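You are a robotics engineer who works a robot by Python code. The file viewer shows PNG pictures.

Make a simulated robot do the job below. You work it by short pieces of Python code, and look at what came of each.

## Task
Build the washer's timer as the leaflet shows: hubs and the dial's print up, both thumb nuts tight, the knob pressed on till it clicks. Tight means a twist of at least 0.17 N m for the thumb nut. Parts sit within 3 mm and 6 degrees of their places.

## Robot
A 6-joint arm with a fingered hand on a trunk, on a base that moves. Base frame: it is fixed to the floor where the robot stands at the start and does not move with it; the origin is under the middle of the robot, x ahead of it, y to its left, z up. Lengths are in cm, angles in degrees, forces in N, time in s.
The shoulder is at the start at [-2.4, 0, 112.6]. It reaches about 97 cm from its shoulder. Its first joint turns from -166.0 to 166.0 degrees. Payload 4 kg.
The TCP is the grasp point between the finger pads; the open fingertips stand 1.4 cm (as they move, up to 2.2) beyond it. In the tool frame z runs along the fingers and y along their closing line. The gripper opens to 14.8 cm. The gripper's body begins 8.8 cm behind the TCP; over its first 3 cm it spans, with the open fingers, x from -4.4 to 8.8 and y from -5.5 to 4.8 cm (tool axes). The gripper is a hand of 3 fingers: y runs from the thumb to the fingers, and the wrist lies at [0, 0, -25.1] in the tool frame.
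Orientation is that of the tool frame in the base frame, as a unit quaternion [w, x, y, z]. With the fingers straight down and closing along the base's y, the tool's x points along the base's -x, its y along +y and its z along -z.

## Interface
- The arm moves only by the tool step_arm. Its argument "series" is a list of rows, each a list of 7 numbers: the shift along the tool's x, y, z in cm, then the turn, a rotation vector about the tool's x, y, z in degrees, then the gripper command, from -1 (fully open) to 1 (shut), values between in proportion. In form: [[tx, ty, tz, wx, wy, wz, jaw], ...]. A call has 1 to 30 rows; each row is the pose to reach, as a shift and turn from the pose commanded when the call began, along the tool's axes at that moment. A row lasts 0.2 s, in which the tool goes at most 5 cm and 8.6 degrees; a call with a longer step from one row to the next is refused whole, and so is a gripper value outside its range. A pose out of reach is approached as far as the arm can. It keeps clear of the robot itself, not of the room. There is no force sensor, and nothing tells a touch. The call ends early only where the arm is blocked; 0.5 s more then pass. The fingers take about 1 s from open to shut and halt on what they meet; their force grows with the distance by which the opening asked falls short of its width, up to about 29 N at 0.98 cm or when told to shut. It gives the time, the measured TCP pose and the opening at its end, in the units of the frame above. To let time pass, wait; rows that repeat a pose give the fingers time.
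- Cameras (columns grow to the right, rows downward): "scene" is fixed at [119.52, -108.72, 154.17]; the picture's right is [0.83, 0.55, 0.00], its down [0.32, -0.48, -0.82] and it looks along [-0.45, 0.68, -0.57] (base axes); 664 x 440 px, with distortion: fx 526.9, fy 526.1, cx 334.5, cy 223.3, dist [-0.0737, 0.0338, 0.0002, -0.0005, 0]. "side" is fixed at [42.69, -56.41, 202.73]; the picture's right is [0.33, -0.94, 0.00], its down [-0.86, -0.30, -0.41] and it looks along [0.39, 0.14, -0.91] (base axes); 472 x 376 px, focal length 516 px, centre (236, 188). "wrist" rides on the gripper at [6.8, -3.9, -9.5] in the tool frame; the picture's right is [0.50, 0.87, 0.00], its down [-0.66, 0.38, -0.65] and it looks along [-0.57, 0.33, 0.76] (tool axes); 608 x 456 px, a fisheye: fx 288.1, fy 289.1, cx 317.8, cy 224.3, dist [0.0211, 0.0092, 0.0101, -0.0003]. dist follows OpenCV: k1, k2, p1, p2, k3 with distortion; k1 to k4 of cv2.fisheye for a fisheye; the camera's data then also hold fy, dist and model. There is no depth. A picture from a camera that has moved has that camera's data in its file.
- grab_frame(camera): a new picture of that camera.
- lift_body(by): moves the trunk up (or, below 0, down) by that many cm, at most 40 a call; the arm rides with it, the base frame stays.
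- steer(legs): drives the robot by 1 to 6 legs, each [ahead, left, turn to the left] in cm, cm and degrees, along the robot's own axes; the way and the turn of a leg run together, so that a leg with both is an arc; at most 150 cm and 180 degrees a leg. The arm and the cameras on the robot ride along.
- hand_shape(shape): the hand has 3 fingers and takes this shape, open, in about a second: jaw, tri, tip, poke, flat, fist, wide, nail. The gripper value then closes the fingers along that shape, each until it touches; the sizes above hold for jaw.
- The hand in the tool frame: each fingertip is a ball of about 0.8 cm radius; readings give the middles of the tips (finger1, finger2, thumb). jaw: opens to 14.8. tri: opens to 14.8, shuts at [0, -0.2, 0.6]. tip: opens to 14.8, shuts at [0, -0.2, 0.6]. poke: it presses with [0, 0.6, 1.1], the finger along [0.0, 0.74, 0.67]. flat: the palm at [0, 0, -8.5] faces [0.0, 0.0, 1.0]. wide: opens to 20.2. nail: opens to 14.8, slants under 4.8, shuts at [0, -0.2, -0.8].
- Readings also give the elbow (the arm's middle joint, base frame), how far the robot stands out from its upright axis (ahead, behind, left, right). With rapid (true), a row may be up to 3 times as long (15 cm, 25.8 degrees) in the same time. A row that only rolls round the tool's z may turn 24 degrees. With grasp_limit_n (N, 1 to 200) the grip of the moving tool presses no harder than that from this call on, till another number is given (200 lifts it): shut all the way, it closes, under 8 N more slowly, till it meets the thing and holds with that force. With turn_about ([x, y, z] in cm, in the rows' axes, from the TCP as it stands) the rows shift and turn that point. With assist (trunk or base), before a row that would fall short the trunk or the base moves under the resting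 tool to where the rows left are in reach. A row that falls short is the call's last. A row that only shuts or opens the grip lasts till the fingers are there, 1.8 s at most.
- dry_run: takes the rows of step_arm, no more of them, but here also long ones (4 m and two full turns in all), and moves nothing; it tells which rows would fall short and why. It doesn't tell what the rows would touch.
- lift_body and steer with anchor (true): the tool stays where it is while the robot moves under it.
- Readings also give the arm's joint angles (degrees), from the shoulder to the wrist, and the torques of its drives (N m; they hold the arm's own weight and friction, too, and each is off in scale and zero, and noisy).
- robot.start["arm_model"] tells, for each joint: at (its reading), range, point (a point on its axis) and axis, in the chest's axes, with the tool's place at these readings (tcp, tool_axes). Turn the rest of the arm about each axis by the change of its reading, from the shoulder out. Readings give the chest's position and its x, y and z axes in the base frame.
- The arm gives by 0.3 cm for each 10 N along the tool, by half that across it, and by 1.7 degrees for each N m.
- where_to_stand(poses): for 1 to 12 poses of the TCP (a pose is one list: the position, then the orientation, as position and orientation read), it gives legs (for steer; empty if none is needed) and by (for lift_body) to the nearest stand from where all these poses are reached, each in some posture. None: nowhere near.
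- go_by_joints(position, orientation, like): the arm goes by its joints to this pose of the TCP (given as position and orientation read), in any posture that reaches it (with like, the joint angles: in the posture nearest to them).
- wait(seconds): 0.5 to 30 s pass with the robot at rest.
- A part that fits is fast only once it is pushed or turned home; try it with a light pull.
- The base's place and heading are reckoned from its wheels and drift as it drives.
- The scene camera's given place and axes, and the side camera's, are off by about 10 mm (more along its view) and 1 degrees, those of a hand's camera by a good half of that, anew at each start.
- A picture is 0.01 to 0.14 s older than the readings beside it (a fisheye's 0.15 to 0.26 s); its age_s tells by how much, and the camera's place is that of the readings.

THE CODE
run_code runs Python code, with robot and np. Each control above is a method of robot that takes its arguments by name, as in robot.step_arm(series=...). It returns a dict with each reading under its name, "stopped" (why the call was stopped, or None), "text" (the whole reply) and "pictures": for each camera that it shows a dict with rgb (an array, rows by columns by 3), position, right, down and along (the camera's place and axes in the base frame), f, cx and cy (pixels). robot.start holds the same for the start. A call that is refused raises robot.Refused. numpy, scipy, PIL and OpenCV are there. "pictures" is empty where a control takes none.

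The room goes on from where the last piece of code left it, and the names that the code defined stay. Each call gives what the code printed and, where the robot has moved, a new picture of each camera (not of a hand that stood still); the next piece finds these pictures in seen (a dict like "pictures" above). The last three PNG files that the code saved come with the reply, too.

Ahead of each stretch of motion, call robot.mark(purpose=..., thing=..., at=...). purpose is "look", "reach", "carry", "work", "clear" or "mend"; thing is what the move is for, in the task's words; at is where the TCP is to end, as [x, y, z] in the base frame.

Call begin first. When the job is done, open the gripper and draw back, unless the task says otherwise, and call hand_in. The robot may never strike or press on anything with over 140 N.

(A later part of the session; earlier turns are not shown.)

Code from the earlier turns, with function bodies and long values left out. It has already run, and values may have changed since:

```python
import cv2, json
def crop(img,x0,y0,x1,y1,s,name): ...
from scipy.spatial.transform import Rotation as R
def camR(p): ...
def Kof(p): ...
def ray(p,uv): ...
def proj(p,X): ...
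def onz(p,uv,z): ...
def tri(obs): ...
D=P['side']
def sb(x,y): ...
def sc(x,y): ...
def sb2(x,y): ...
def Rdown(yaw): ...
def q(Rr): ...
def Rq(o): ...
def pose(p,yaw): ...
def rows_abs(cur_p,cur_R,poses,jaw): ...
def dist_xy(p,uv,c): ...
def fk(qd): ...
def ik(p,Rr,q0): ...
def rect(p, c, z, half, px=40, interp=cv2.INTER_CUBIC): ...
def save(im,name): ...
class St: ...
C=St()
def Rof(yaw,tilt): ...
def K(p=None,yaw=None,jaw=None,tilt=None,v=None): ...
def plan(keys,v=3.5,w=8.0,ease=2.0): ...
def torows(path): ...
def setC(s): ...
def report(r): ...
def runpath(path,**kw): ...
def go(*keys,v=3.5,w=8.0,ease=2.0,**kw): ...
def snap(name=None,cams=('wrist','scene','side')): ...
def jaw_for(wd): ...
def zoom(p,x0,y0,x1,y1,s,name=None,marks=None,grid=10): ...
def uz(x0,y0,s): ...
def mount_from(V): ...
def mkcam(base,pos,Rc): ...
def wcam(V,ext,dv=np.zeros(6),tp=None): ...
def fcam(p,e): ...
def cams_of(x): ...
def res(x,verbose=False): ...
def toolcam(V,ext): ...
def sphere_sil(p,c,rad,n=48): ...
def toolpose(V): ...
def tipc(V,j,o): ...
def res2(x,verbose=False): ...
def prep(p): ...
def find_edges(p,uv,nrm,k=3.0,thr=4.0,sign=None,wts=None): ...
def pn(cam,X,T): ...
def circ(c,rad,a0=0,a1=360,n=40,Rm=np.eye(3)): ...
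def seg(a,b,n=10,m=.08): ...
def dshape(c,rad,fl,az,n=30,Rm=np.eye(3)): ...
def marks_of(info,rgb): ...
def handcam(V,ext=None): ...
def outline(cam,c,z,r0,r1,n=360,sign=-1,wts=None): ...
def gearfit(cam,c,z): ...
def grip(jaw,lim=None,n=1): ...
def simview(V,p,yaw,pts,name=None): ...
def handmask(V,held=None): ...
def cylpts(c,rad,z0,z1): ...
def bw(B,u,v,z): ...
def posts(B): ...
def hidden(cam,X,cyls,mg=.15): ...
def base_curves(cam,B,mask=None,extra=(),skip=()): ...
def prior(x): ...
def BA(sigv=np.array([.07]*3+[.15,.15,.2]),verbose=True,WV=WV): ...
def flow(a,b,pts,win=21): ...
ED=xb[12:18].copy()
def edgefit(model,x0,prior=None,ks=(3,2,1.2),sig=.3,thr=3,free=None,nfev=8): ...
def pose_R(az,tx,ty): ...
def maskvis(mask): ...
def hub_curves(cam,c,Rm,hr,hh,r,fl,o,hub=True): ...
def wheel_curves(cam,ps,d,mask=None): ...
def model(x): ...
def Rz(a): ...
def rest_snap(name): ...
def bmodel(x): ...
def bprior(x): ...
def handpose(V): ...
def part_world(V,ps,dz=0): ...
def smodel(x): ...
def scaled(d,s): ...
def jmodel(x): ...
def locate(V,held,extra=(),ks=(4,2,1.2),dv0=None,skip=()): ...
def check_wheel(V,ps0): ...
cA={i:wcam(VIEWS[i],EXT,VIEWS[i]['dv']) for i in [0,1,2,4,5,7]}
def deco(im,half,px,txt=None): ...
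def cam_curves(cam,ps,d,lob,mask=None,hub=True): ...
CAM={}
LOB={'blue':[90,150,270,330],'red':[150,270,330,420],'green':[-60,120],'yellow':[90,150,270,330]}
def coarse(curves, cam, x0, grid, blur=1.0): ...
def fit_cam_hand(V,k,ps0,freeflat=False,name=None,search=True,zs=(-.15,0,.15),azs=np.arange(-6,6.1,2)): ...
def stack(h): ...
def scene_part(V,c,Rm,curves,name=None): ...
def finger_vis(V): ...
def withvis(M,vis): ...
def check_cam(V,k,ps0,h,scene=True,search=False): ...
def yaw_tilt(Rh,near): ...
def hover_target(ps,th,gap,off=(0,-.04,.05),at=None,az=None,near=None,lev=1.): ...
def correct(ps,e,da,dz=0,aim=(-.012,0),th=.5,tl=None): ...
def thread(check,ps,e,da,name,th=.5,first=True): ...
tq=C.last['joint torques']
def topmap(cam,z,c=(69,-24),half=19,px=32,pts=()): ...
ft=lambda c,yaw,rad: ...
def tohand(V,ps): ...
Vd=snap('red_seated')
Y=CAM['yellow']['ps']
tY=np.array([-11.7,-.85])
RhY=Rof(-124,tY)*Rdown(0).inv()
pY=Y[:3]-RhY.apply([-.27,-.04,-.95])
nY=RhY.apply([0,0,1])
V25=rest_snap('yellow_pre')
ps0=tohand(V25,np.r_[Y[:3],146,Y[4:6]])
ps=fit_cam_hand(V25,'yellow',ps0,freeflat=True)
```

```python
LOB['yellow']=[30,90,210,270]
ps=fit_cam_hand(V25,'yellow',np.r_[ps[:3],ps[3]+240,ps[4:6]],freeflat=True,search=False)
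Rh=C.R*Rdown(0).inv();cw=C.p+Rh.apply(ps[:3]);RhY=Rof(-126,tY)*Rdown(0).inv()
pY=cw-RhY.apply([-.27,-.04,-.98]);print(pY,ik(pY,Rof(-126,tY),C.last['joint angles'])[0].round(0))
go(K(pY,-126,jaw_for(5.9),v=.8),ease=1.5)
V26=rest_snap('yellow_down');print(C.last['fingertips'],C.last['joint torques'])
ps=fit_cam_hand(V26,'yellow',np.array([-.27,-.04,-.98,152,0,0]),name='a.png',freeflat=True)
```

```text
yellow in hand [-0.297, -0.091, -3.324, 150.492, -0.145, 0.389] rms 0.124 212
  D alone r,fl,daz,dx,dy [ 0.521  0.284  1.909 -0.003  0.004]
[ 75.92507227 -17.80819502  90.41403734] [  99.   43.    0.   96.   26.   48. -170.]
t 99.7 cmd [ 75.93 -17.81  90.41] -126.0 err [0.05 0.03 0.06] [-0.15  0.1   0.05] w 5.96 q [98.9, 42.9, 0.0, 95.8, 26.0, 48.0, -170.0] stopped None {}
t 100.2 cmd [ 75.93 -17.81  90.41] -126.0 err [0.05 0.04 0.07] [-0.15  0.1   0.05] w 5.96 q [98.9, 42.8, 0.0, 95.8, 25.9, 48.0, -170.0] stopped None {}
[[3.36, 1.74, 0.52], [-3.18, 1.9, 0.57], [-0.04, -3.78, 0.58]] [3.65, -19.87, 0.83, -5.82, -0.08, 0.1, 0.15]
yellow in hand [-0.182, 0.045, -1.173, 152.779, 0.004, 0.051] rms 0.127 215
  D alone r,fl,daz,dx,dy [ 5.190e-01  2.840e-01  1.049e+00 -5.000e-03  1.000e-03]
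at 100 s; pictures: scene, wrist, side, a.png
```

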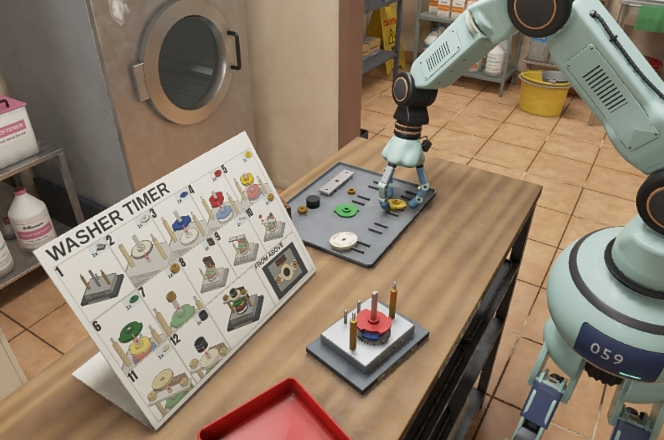

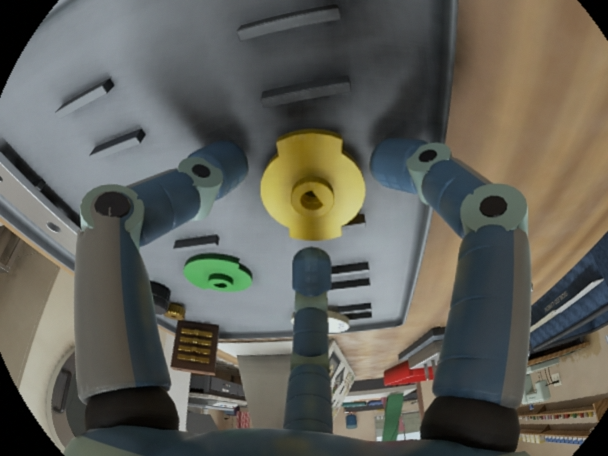

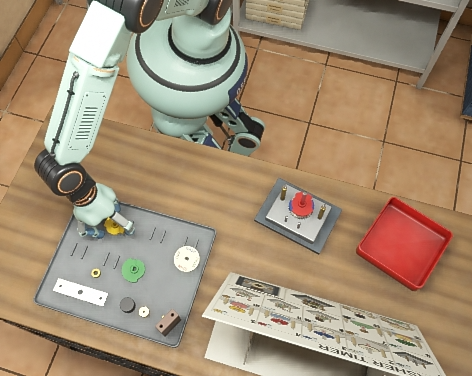

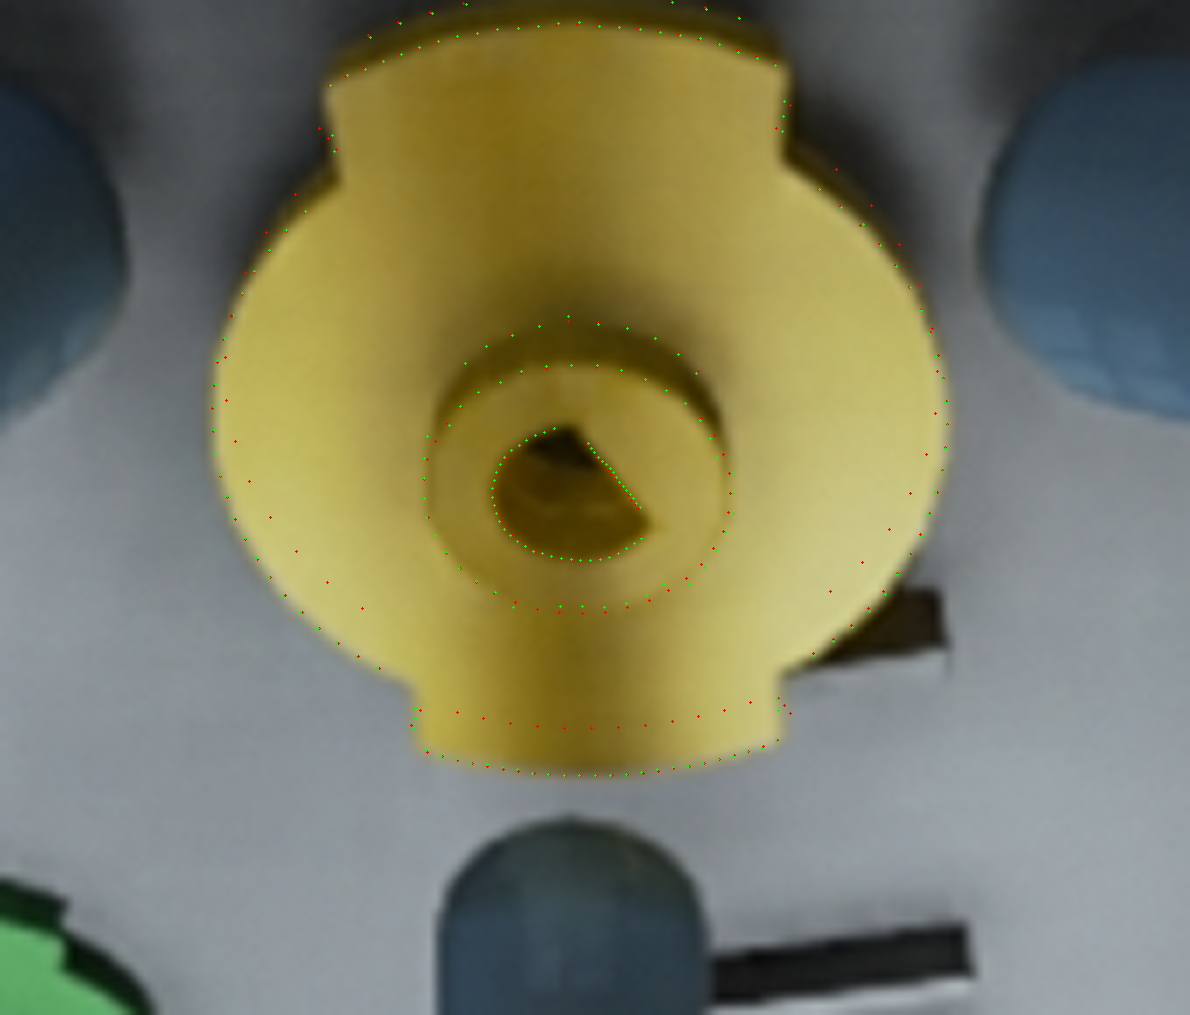

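```python
Rh=C.R*Rdown(0).inv()
go(K(C.p+Rh.apply([.05,.05,-.34]),jaw=jaw_for(5.2),v=.25),ease=1);print(C.last['joint torques'])
grip(1,10);print(C.last['joint torques'])
robot.mark(purpose="carry",thing="yellow cam",at=[95.2,-56.8,96])
go(K(C.p+[0,.2,1.5],-127,v=.7),ease=1)
V27=rest_snap('yellow_lift');print(C.last['fingertips'],C.last['joint torques']);ps=fit_cam_hand(V27,'yellow',np.array([-.3,-.04,-.9,152.7,0,0]),name='a.png',zs=(-1.2,-.9,-.6,-.3,-.15,0,.15))
```

```text
t 101.4 cmd [ 75.94 -17.95  90.1 ] -126.0 err [0.05 0.02 0.23] [-0.05  0.15  0.04] w 5.06 q [98.7, 43.0, 0.0, 95.9, 26.1, 47.6, -170.0] stopped None {}
[3.11, -18.39, 1.2, -4.81, -0.14, -0.07, 0.18]
t 102.5 cmd [ 75.94 -17.95  90.1 ] -126.0 err [0.01 0.02 0.24] [-0.05  0.15  0.04] w 4.55 q [98.7, 43.0, 0.0, 95.9, 26.1, 47.7, -170.0] stopped None {}
[[2.6, 1.59, 0.55], [-2.57, 1.52, 0.5], [-0.08, -2.98, 0.55]]
[3.13, -17.23, 0.74, -4.56, -0.11, 0.14, 0.09]
t 103.7 cmd [ 75.94 -17.75  91.6 ] -127.0 err [0.07 0.13 0.09] [ 0.04  0.3  -0.  ] w 3.91 q [99.1, 41.6, 0.0, 96.0, 25.7, 48.7, -168.8] stopped None {}
t 104.2 cmd [ 75.94 -17.75  91.6 ] -127.0 err [0.06 0.13 0.09] [ 0.04  0.3  -0.  ] w 3.91 q [99.1, 41.6, 0.0, 96.0, 25.7, 48.7, -168.8] stopped None {}
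[[2.1, 1.29, 0.41], [-2.08, 1.31, 0.54], [0.02, -2.58, 0.47]] [3.55, -19.24, 0.76, -5.86, -0.05, 0.1, 0.16]
yellow in hand [-0.345, -0.384, -1.452, 158.319, -0.35, -0.619] rms 0.172 167
at 104 s; pictures: scene, wrist, side, a.png
```

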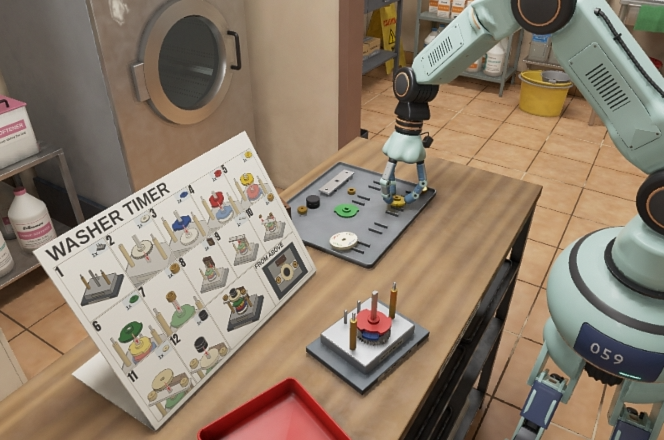

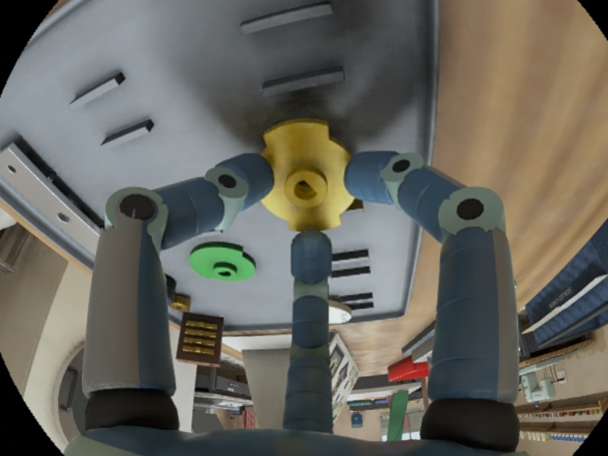

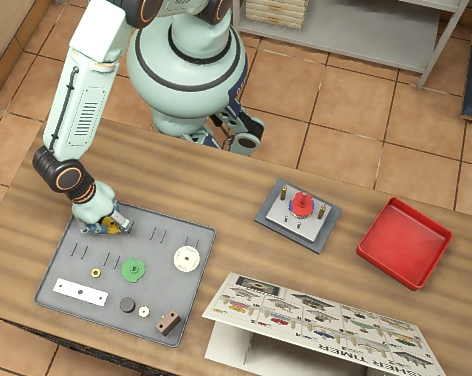

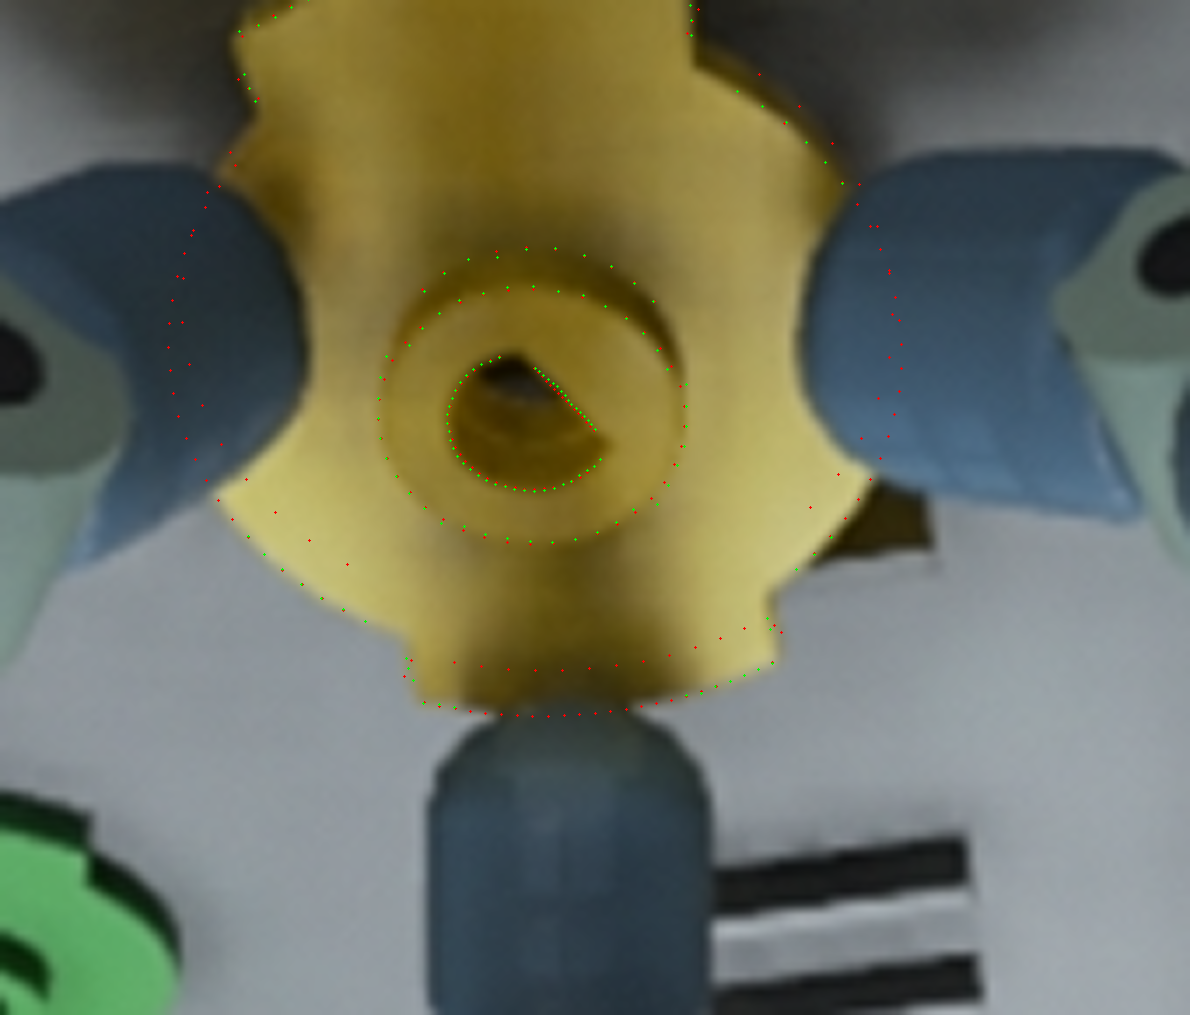

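```python
V28=rest_snap('yellow_lift2');print(C.last['fingertips']);ps2=fit_cam_hand(V28,'yellow',ps,search=False)
zoom(V28['scene'],365,165,430,220,18,'a.png');
```

```text
t 104.7 cmd [ 75.94 -17.75  91.6 ] -127.0 err [0.06 0.13 0.09] [ 0.04  0.3  -0.  ] w 3.91 q [99.1, 41.7, 0.0, 96.0, 25.7, 48.7, -168.8] stopped None {}
[[2.1, 1.29, 0.41], [-2.08, 1.31, 0.54], [0.02, -2.58, 0.47]]
yellow in hand [-0.342, -0.385, -1.457, 158.41, -0.356, -0.66] rms 0.167 167
at 105 s; pictures: scene, wrist, side, a.png
```

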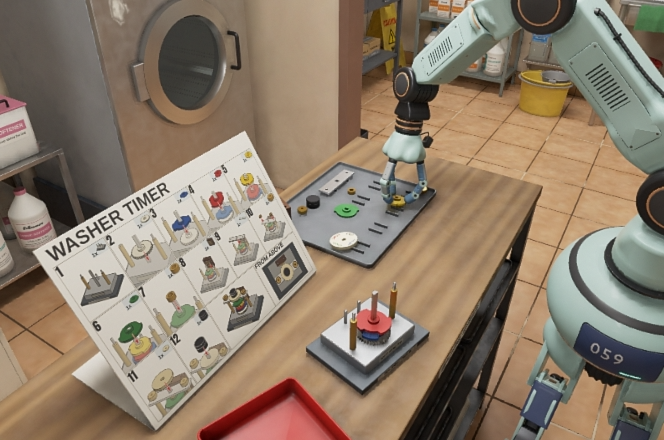

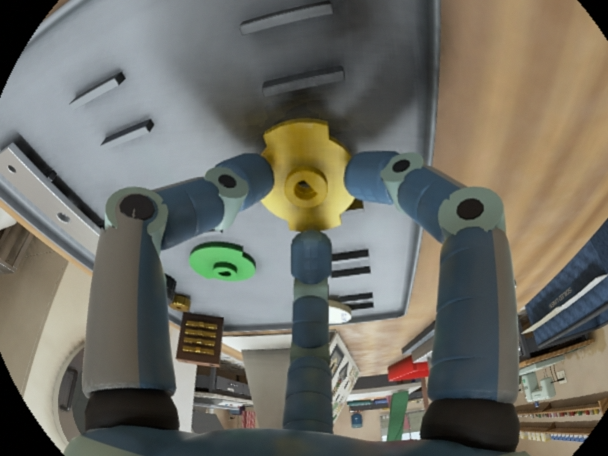

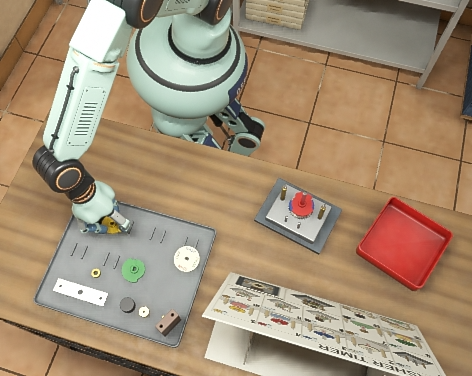

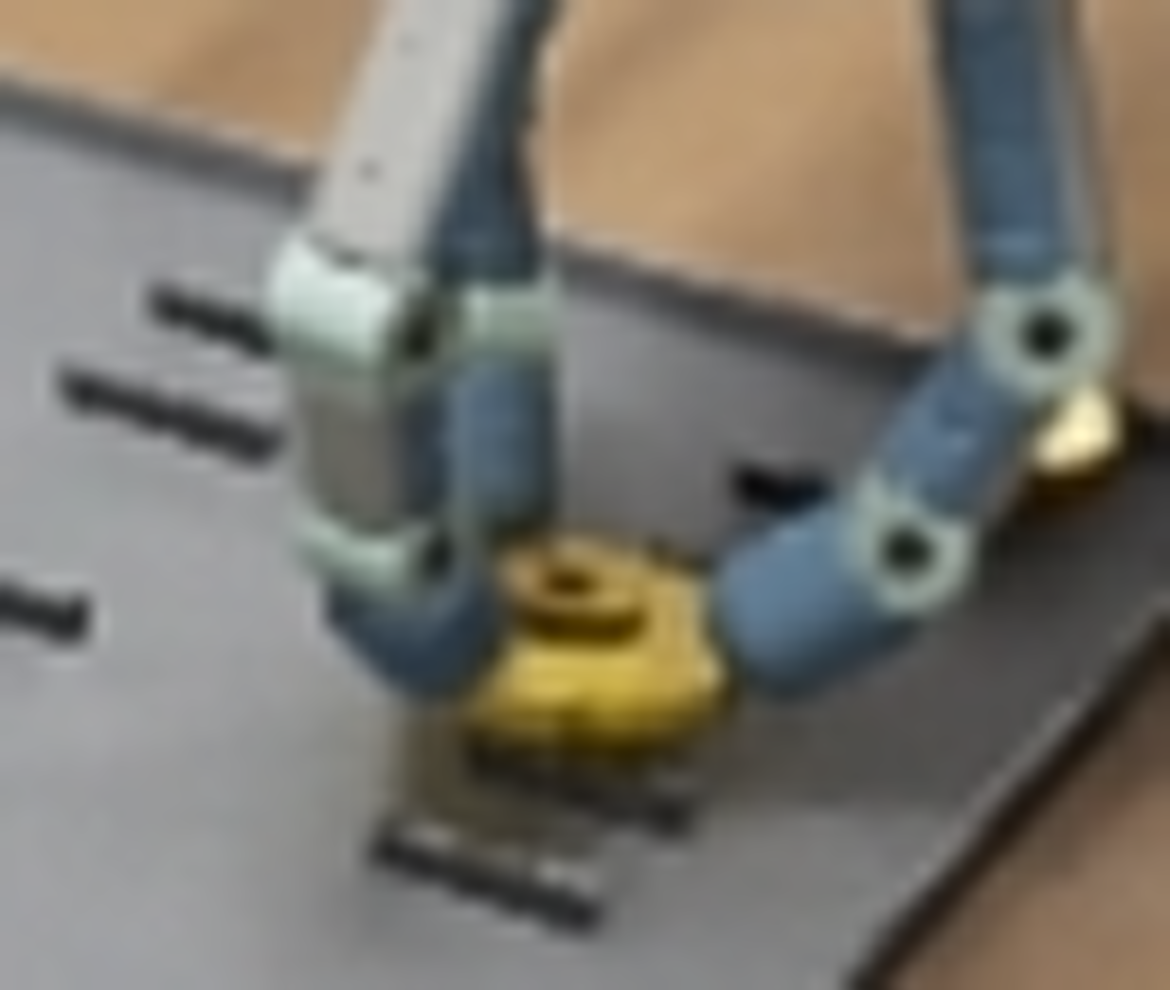

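```python
off=Y[:3]-cw;print('true - cmd',off.round(2));ps=ps2
yaw=-132.;seat=np.array([76.95,-19.97,89.57])-off
p1=seat-Rz(yaw).apply(ps[:3])+[0,0,.05]
robot.mark(purpose="mend",thing="yellow cam",at=[float(v) for v in p1])
go(K(p1+[-.1,.3,.75],yaw,tilt=[0,0],v=.8),K(p1,v=.4),w=4,ease=1.5);print(C.last['joint torques'])
grip(jaw_for(5.9))
yaw2=yaw+ps[3]-151
p2=seat-Rz(yaw2).apply([-.25,0,-.42])
go(K(p2,yaw2,v=.5),ease=1)
V29=rest_snap('yellow_regrip');print(C.last['fingertips'],C.last['joint torques']);ps=fit_cam_hand(V29,'yellow',np.array([-.25,0,-.42,151,0,0]),name='a.png')
```

```text
true - cmd [ 0.18 -0.14  0.08]
t 106.5 cmd [ 76.83 -20.35  90.99] -132.0 err [0.19 0.08 0.17] [-0.05  0.1   0.16] w 3.89 q [91.0, 38.8, 0.0, 99.7, 11.4, 42.1, -146.1] stopped None {}
[3.91, -19.16, 0.77, -5.49, -0.11, -0.05, 0.09]
t 107.5 cmd [ 76.83 -20.35  90.99] -132.0 err [0.19 0.09 0.19] [-0.15  0.06  0.16] w 5.83 q [91.0, 38.7, 0.0, 99.7, 11.4, 42.1, -146.1] stopped None {}
[[3.23, 1.76, 0.57], [-3.22, 1.75, 0.57], [0.06, -3.76, 0.6]]
t 108.6 cmd [ 76.63 -20.04  89.91] -124.6 err [ 0.04  0.08 -0.02] [0.   0.   0.03] w 5.83 q [91.1, 40.2, 0.0, 99.2, 11.7, 41.2, -153.7] stopped None {}
t 109.1 cmd [ 76.63 -20.04  89.91] -124.6 err [ 0.06  0.08 -0.02] [ 0.    0.   -0.13] w 5.83 q [91.1, 40.2, 0.0, 99.3, 11.7, 41.1, -153.7] stopped None {}
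[[3.23, 1.76, 0.57], [-3.22, 1.75, 0.57], [0.06, -3.76, 0.6]] [3.5, -19.35, 0.81, -5.6, -0.16, 0.01, 0.16]
yellow in hand [-0.29, -0.028, -0.46, 151.652, 0.006, -0.204] rms 0.158 197
at 109 s; pictures: scene, wrist, side, a.png
```

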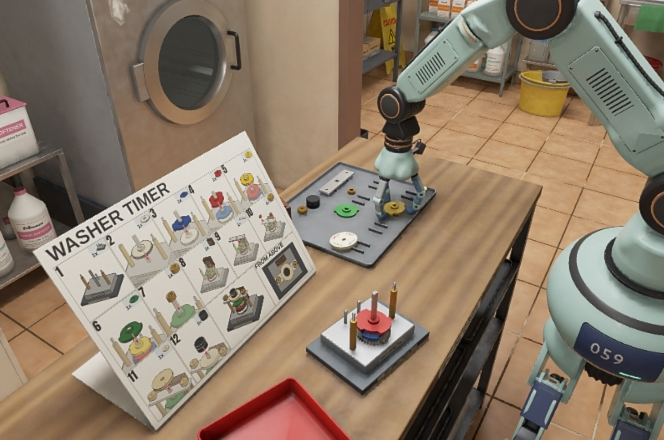

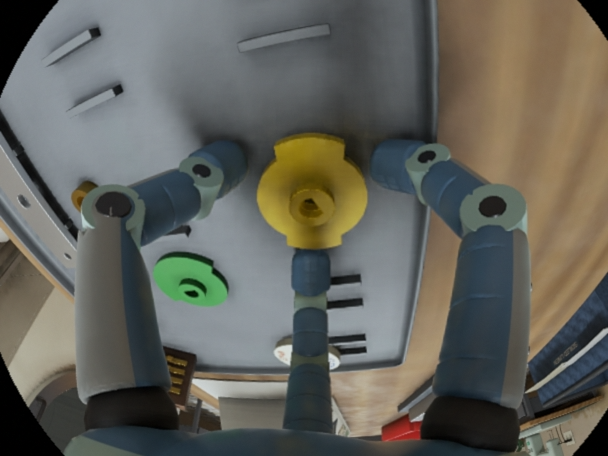

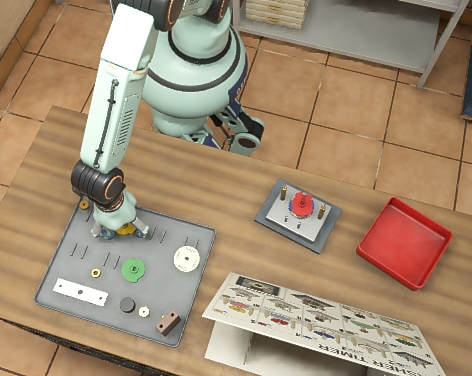

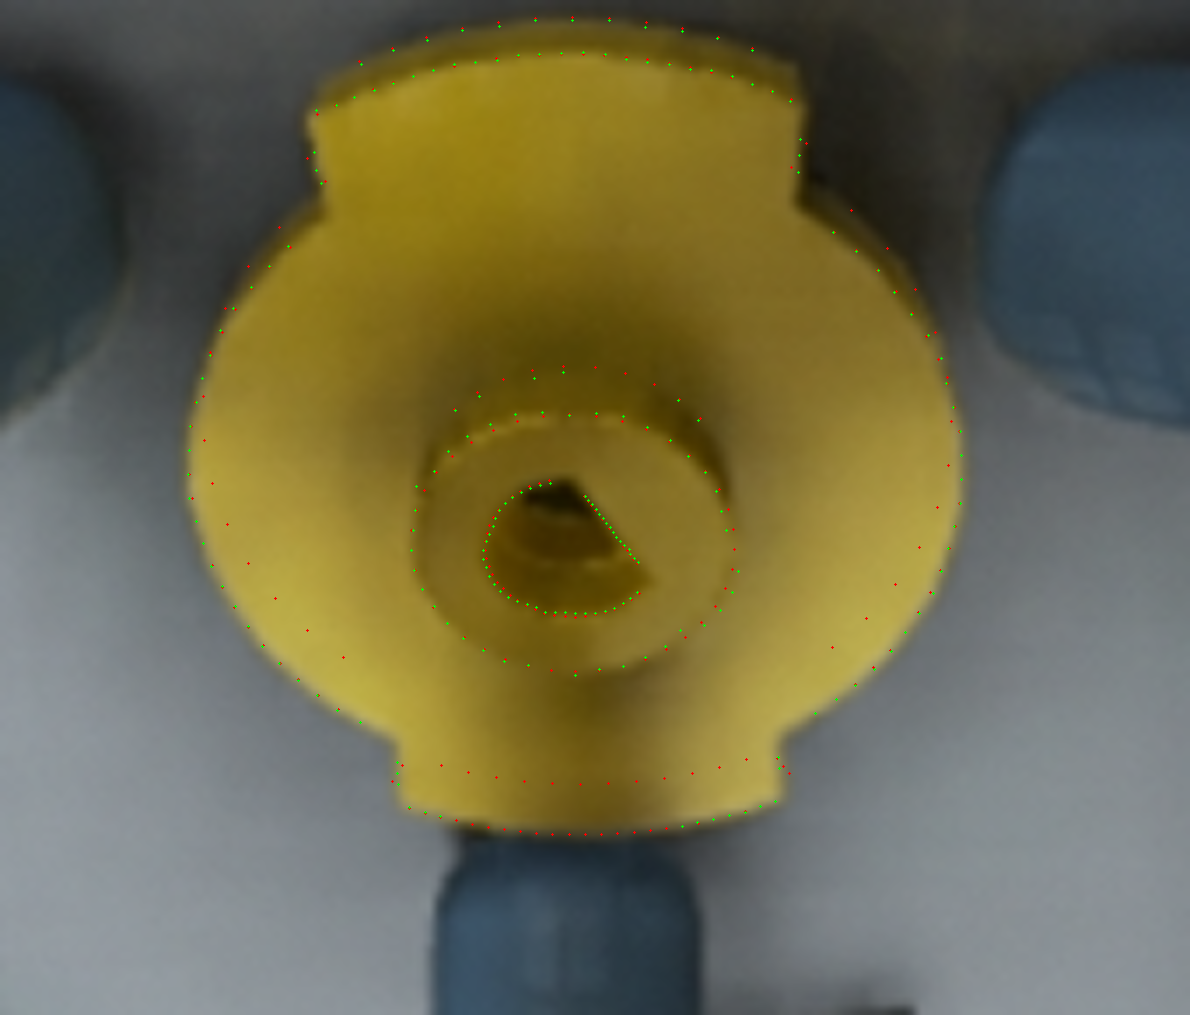

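```python
grip(1,10)
V=snap('yellow_closed');prep(V['wrist']);ps=fit_cam_hand(V,'yellow',ps)
tgt,yaw,tilt=hover_target(ps*[1,1,1,1,0,0],.5,.45,near=-160,off=(0,-.1,.06));print(tgt,yaw,tilt)
robot.mark(purpose="carry",thing="yellow cam",at=[float(tgt[0]),float(tgt[1]),95.7])
go(K(C.p+[.2,-.3,3.5],v=2),K([80.5,-29,100],-135),K([91,-51,104],yaw+4,v=4),K(tgt+[-.3,.2,1.5],yaw,v=2.5),K(tgt,v=1))
V30=rest_snap('yellow_hover');print(C.last['fingertips']);ps,e,da,xs=check_cam(V30,'yellow',ps,2.7,search=True)
```

```text
t 110.5 cmd [ 76.63 -20.04  89.91] -124.6 err [ 0.06  0.07 -0.03] [ 0.    0.   -0.13] w 4.67 q [91.1, 40.2, 0.0, 99.3, 11.7, 41.1, -153.7] stopped None {}
[[2.61, 1.63, 0.57], [-2.6, 1.55, 0.52], [-0.04, -3.03, 0.53]]
yellow in hand [-0.336, -0.086, -0.399, 152.495, 0.127, -1.292] rms 0.154 171
[ 94.55082688 -56.98875544 101.26936364] -160.34676138670676 [0. 0.]
t 114.5 cmd [ 94.55 -56.99 101.27] -160.3 err [-0.01 -0.05 -0.03] [-0.07 -0.25 -0.2 ] w 4.68 q [45.8, 23.0, 0.0, 98.1, 6.9, 53.9, -67.5] stopped None {}
t 115.0 cmd [ 94.55 -56.99 101.27] -160.3 err [-0.01 -0.06 -0.02] [-0.07 -0.25 -0.2 ] w 4.68 q [45.8, 23.0, 0.0, 98.1, 6.9, 54.0, -67.6] stopped None {}
[[2.76, 1.44, 0.51], [-2.6, 1.55, 0.52], [-0.04, -3.03, 0.53]]
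yellow in hand [-0.346, -0.098, -0.364, 153.234, 0.477, -0.515] rms 0.103 175
dv [ 0.05  0.01 -0.03  0.03  0.31  0.09] rms 0.088 153 hand-cmd [ 0.057 -0.089 -0.14 ] [-0.03  0.09 -0.08]
bottom - shaft top [0.059 0.019 0.285] az err 0.75 tilt [0.42 0.65] tau [2.67, -17.14, 0.86, -6.36, -0.17, 0.07, 0.15]
scene says: right -0.071 down -0.041 rms 0.09
at 115 s; pictures: scene, wrist, side, b.png, a.png
```

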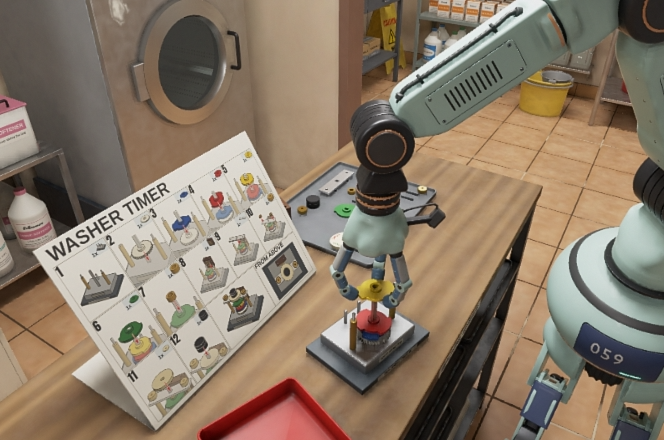

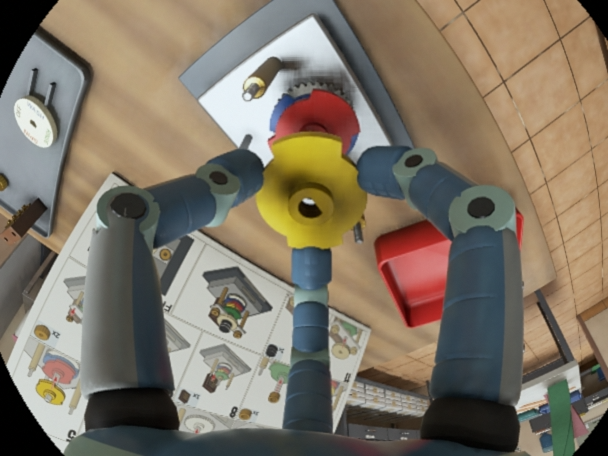

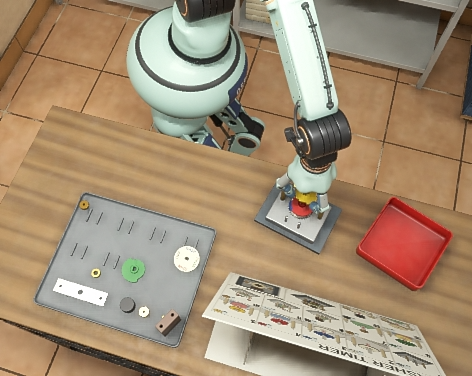

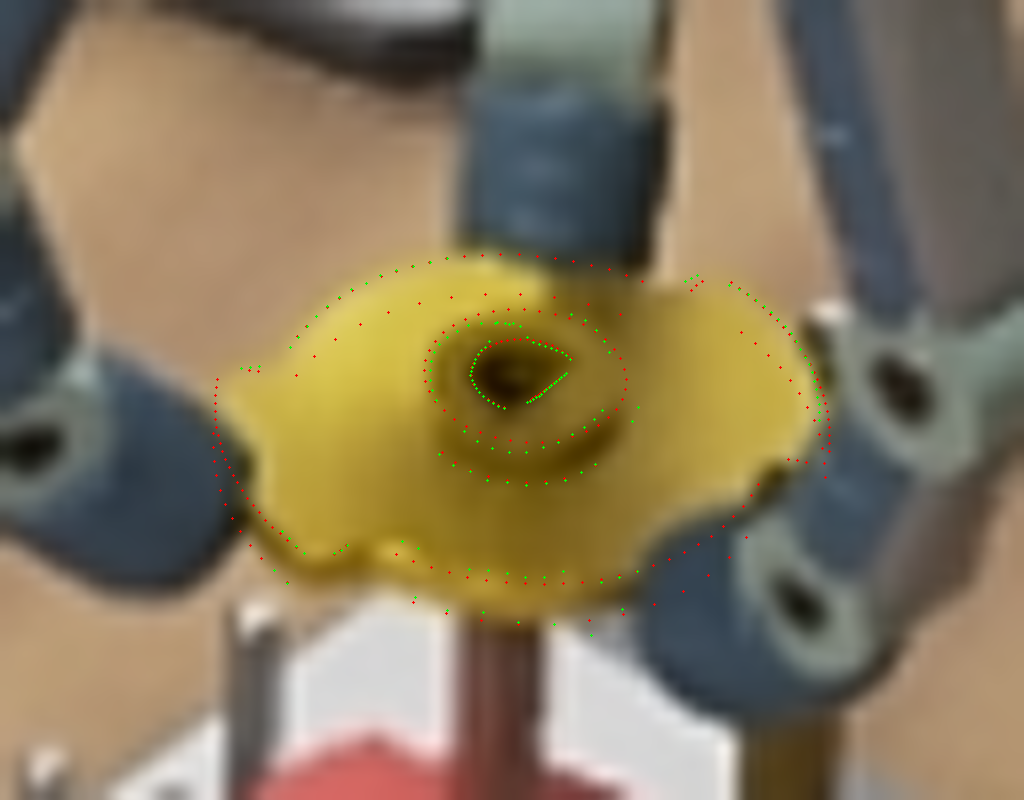

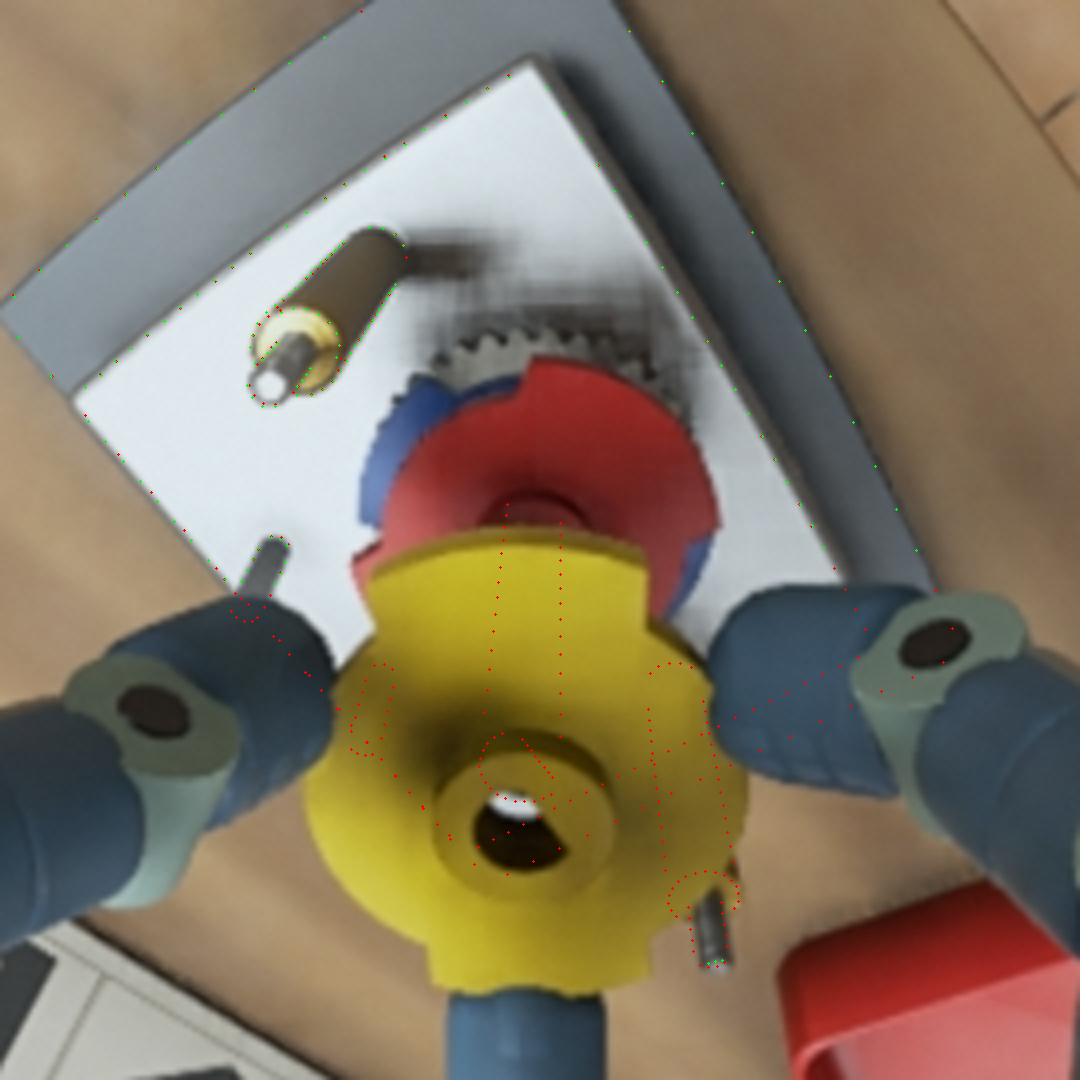

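```python
e2=e-[.015,.02,0]
p,yaw,tilt=correct(ps,e2,da,0)
go(K(p+[0,0,-.15],yaw,v=.2),K(p+[0,0,-(e[2]+.38)],v=.17),ease=1)
V=rest_snap('yellow_try');ps_,e,da,xs=check_cam(V,'yellow',ps,2.7,scene=False);print(C.last['fingertips'])
if e[2]<-.25 and C.last['joint torques'][1]<-15.5 and abs(ps_[2]-ps[2])<.1:
    go(K([C.p[0],C.p[1],95.72],v=1.1),ease=2.5);print(C.last['joint torques'],C.last['fingertips'])
    V=snap('yellow_down');V['tp']=toolpose(V);prep(V['wrist']);ps,e,da,xs=check_cam(V,'yellow',ps,2.7,scene=False);zoom(V['scene'],325,260,425,380,8,'b.png')
```

```text
t 116.3 cmd [ 94.49 -56.98 100.6 ] -161.1 err [-0.01 -0.09  0.14] [ 0.04 -0.23  0.1 ] w 4.63 q [45.8, 23.5, 0.0, 98.1, 7.0, 53.5, -67.2] stopped None {}
t 116.8 cmd [ 94.49 -56.98 100.6 ] -161.1 err [-0.01 -0.1   0.14] [ 0.04 -0.23 -0.03] w 4.62 q [45.8, 23.5, 0.0, 98.1, 7.0, 53.5, -67.2] stopped None {}
yellow in hand [-0.412, -0.103, -0.335, 154.035, -0.377, 0.759] rms 0.099 172
dv [-0.03 -0.04 -0.05 -0.03  0.29  0.07] rms 0.086 154 hand-cmd [-0.001 -0.101  0.076] [-0.04  0.04  0.12]
bottom - shaft top [ 0.014  0.045 -0.134] az err 1.0 tilt [-0.55 -0.56] tau [3.34, -16.62, 0.82, -6.66, -0.53, -0.43, 0.16]
[[2.76, 1.44, 0.51], [-2.51, 1.44, 0.48], [-0.02, -2.87, 0.55]]
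at 117 s; pictures: scene, wrist, side, a.png
```

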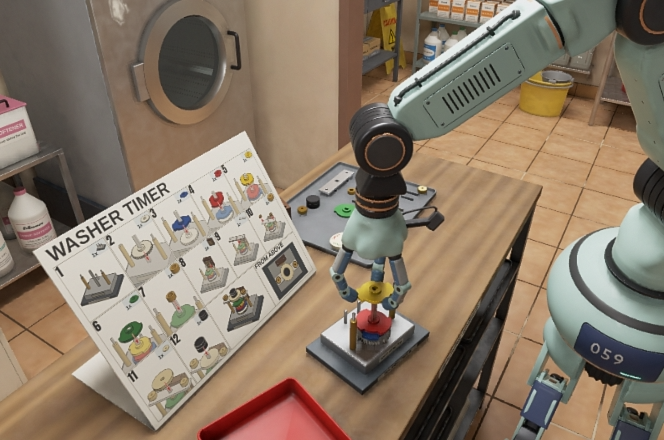

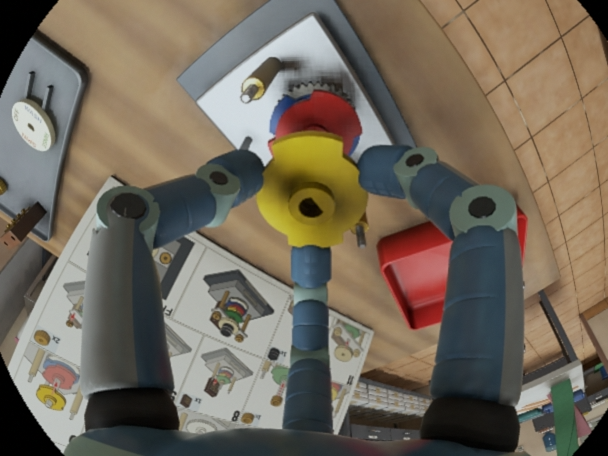

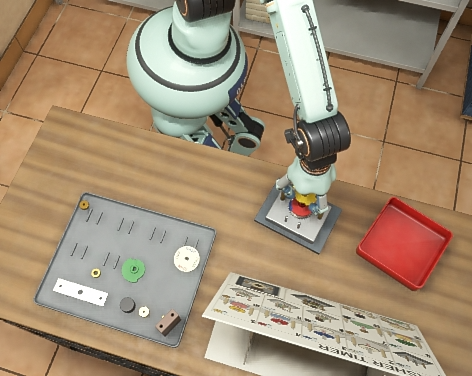

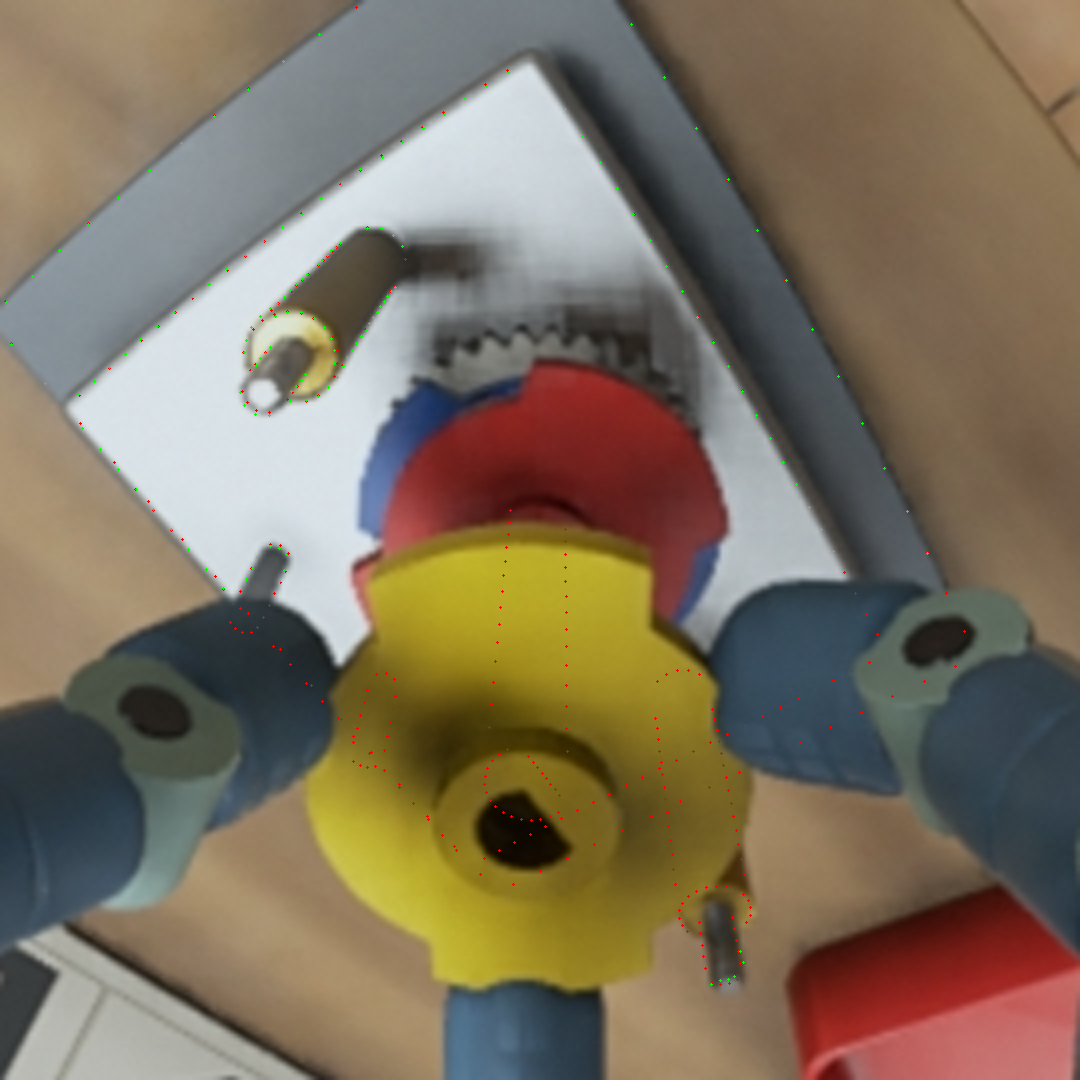

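```python
go(K(C.p+[.08,0,-.1],C.yaw-.5,v=.2),K(C.p+[.08,0,-.6],v=.25),ease=1)
V=rest_snap('yellow_try2');ps_,e,da,xs=check_cam(V,'yellow',ps_,2.7,scene=False);print(C.last['fingertips'])
if e[2]<-.45 and C.last['joint torques'][1]<-15.5 and abs(ps_[2]-ps[2])<.15:
    go(K([C.p[0],C.p[1],95.72],v=1.1),ease=2.5);print(C.last['joint torques'],C.last['fingertips'])
    V=snap('yellow_down');V['tp']=toolpose(V);prep(V['wrist']);ps,e,da,xs=check_cam(V,'yellow',ps,2.7,scene=False);zoom(V['scene'],325,260,425,380,8,'b.png')
```

```text
t 117.7 cmd [ 94.57 -56.98 100.  ] -161.6 err [-0.   -0.1   0.01] [ 0.04 -0.23  0.02] w 4.62 q [45.6, 24.0, 0.0, 98.5, 7.1, 52.5, -66.6] stopped None {}
t 118.2 cmd [ 94.57 -56.98 100.  ] -161.6 err [ 0.01 -0.11  0.01] [ 0.04 -0.23  0.02] w 4.56 q [45.6, 24.0, 0.0, 98.6, 7.1, 52.5, -66.6] stopped None {}
yellow in hand [-0.368, -0.113, -0.37, 153.038, 0.004, 0.635] rms 0.115 171
dv [-0.07 -0.   -0.03 -0.04  0.23 -0.05] rms 0.109 157 hand-cmd [-0.015 -0.161  0.002] [-0.05 -0.03  0.08]
bottom - shaft top [ 0.038 -0.026 -0.843] az err -0.54 tilt [-0.63 -0.15] tau [2.47, -17.06, 0.7, -6.47, -0.17, 0.06, 0.12]
[[2.76, 1.44, 0.51], [-2.55, 1.54, 0.59], [-0.04, -2.94, 0.51]]
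t 119.9 cmd [ 94.57 -56.98  95.72] -161.6 err [0.06 0.   0.35] [ 0.05 -0.34  0.02] w 4.54 q [45.3, 27.5, 0.0, 100.4, 7.6, 47.1, -67.2] stopped None {}
[3.31, -18.26, 0.84, -6.1, -0.31, -0.21, 0.11] [[2.68, 1.65, 0.57], [-2.59, 1.55, 0.46], [0.0, -2.9, 0.5]]
yellow in hand [-0.375, -0.098, -0.416, 153.404, -0.216, -0.36] rms 0.185 151
dv [-0.13 -0.08  0.   -0.27  0.18 -0.06] rms 0.196 176 hand-cmd [-0.093 -0.152  0.275] [-0.26 -0.16  0.  ]
bottom - shaft top [-0.035 -0.034 -4.901] az err -0.24 tilt [0.25 0.16] tau [3.31, -18.26, 0.84, -6.1, -0.31, -0.21, 0.11]
at 120 s; pictures: scene, wrist, side, a.png, b.png
```

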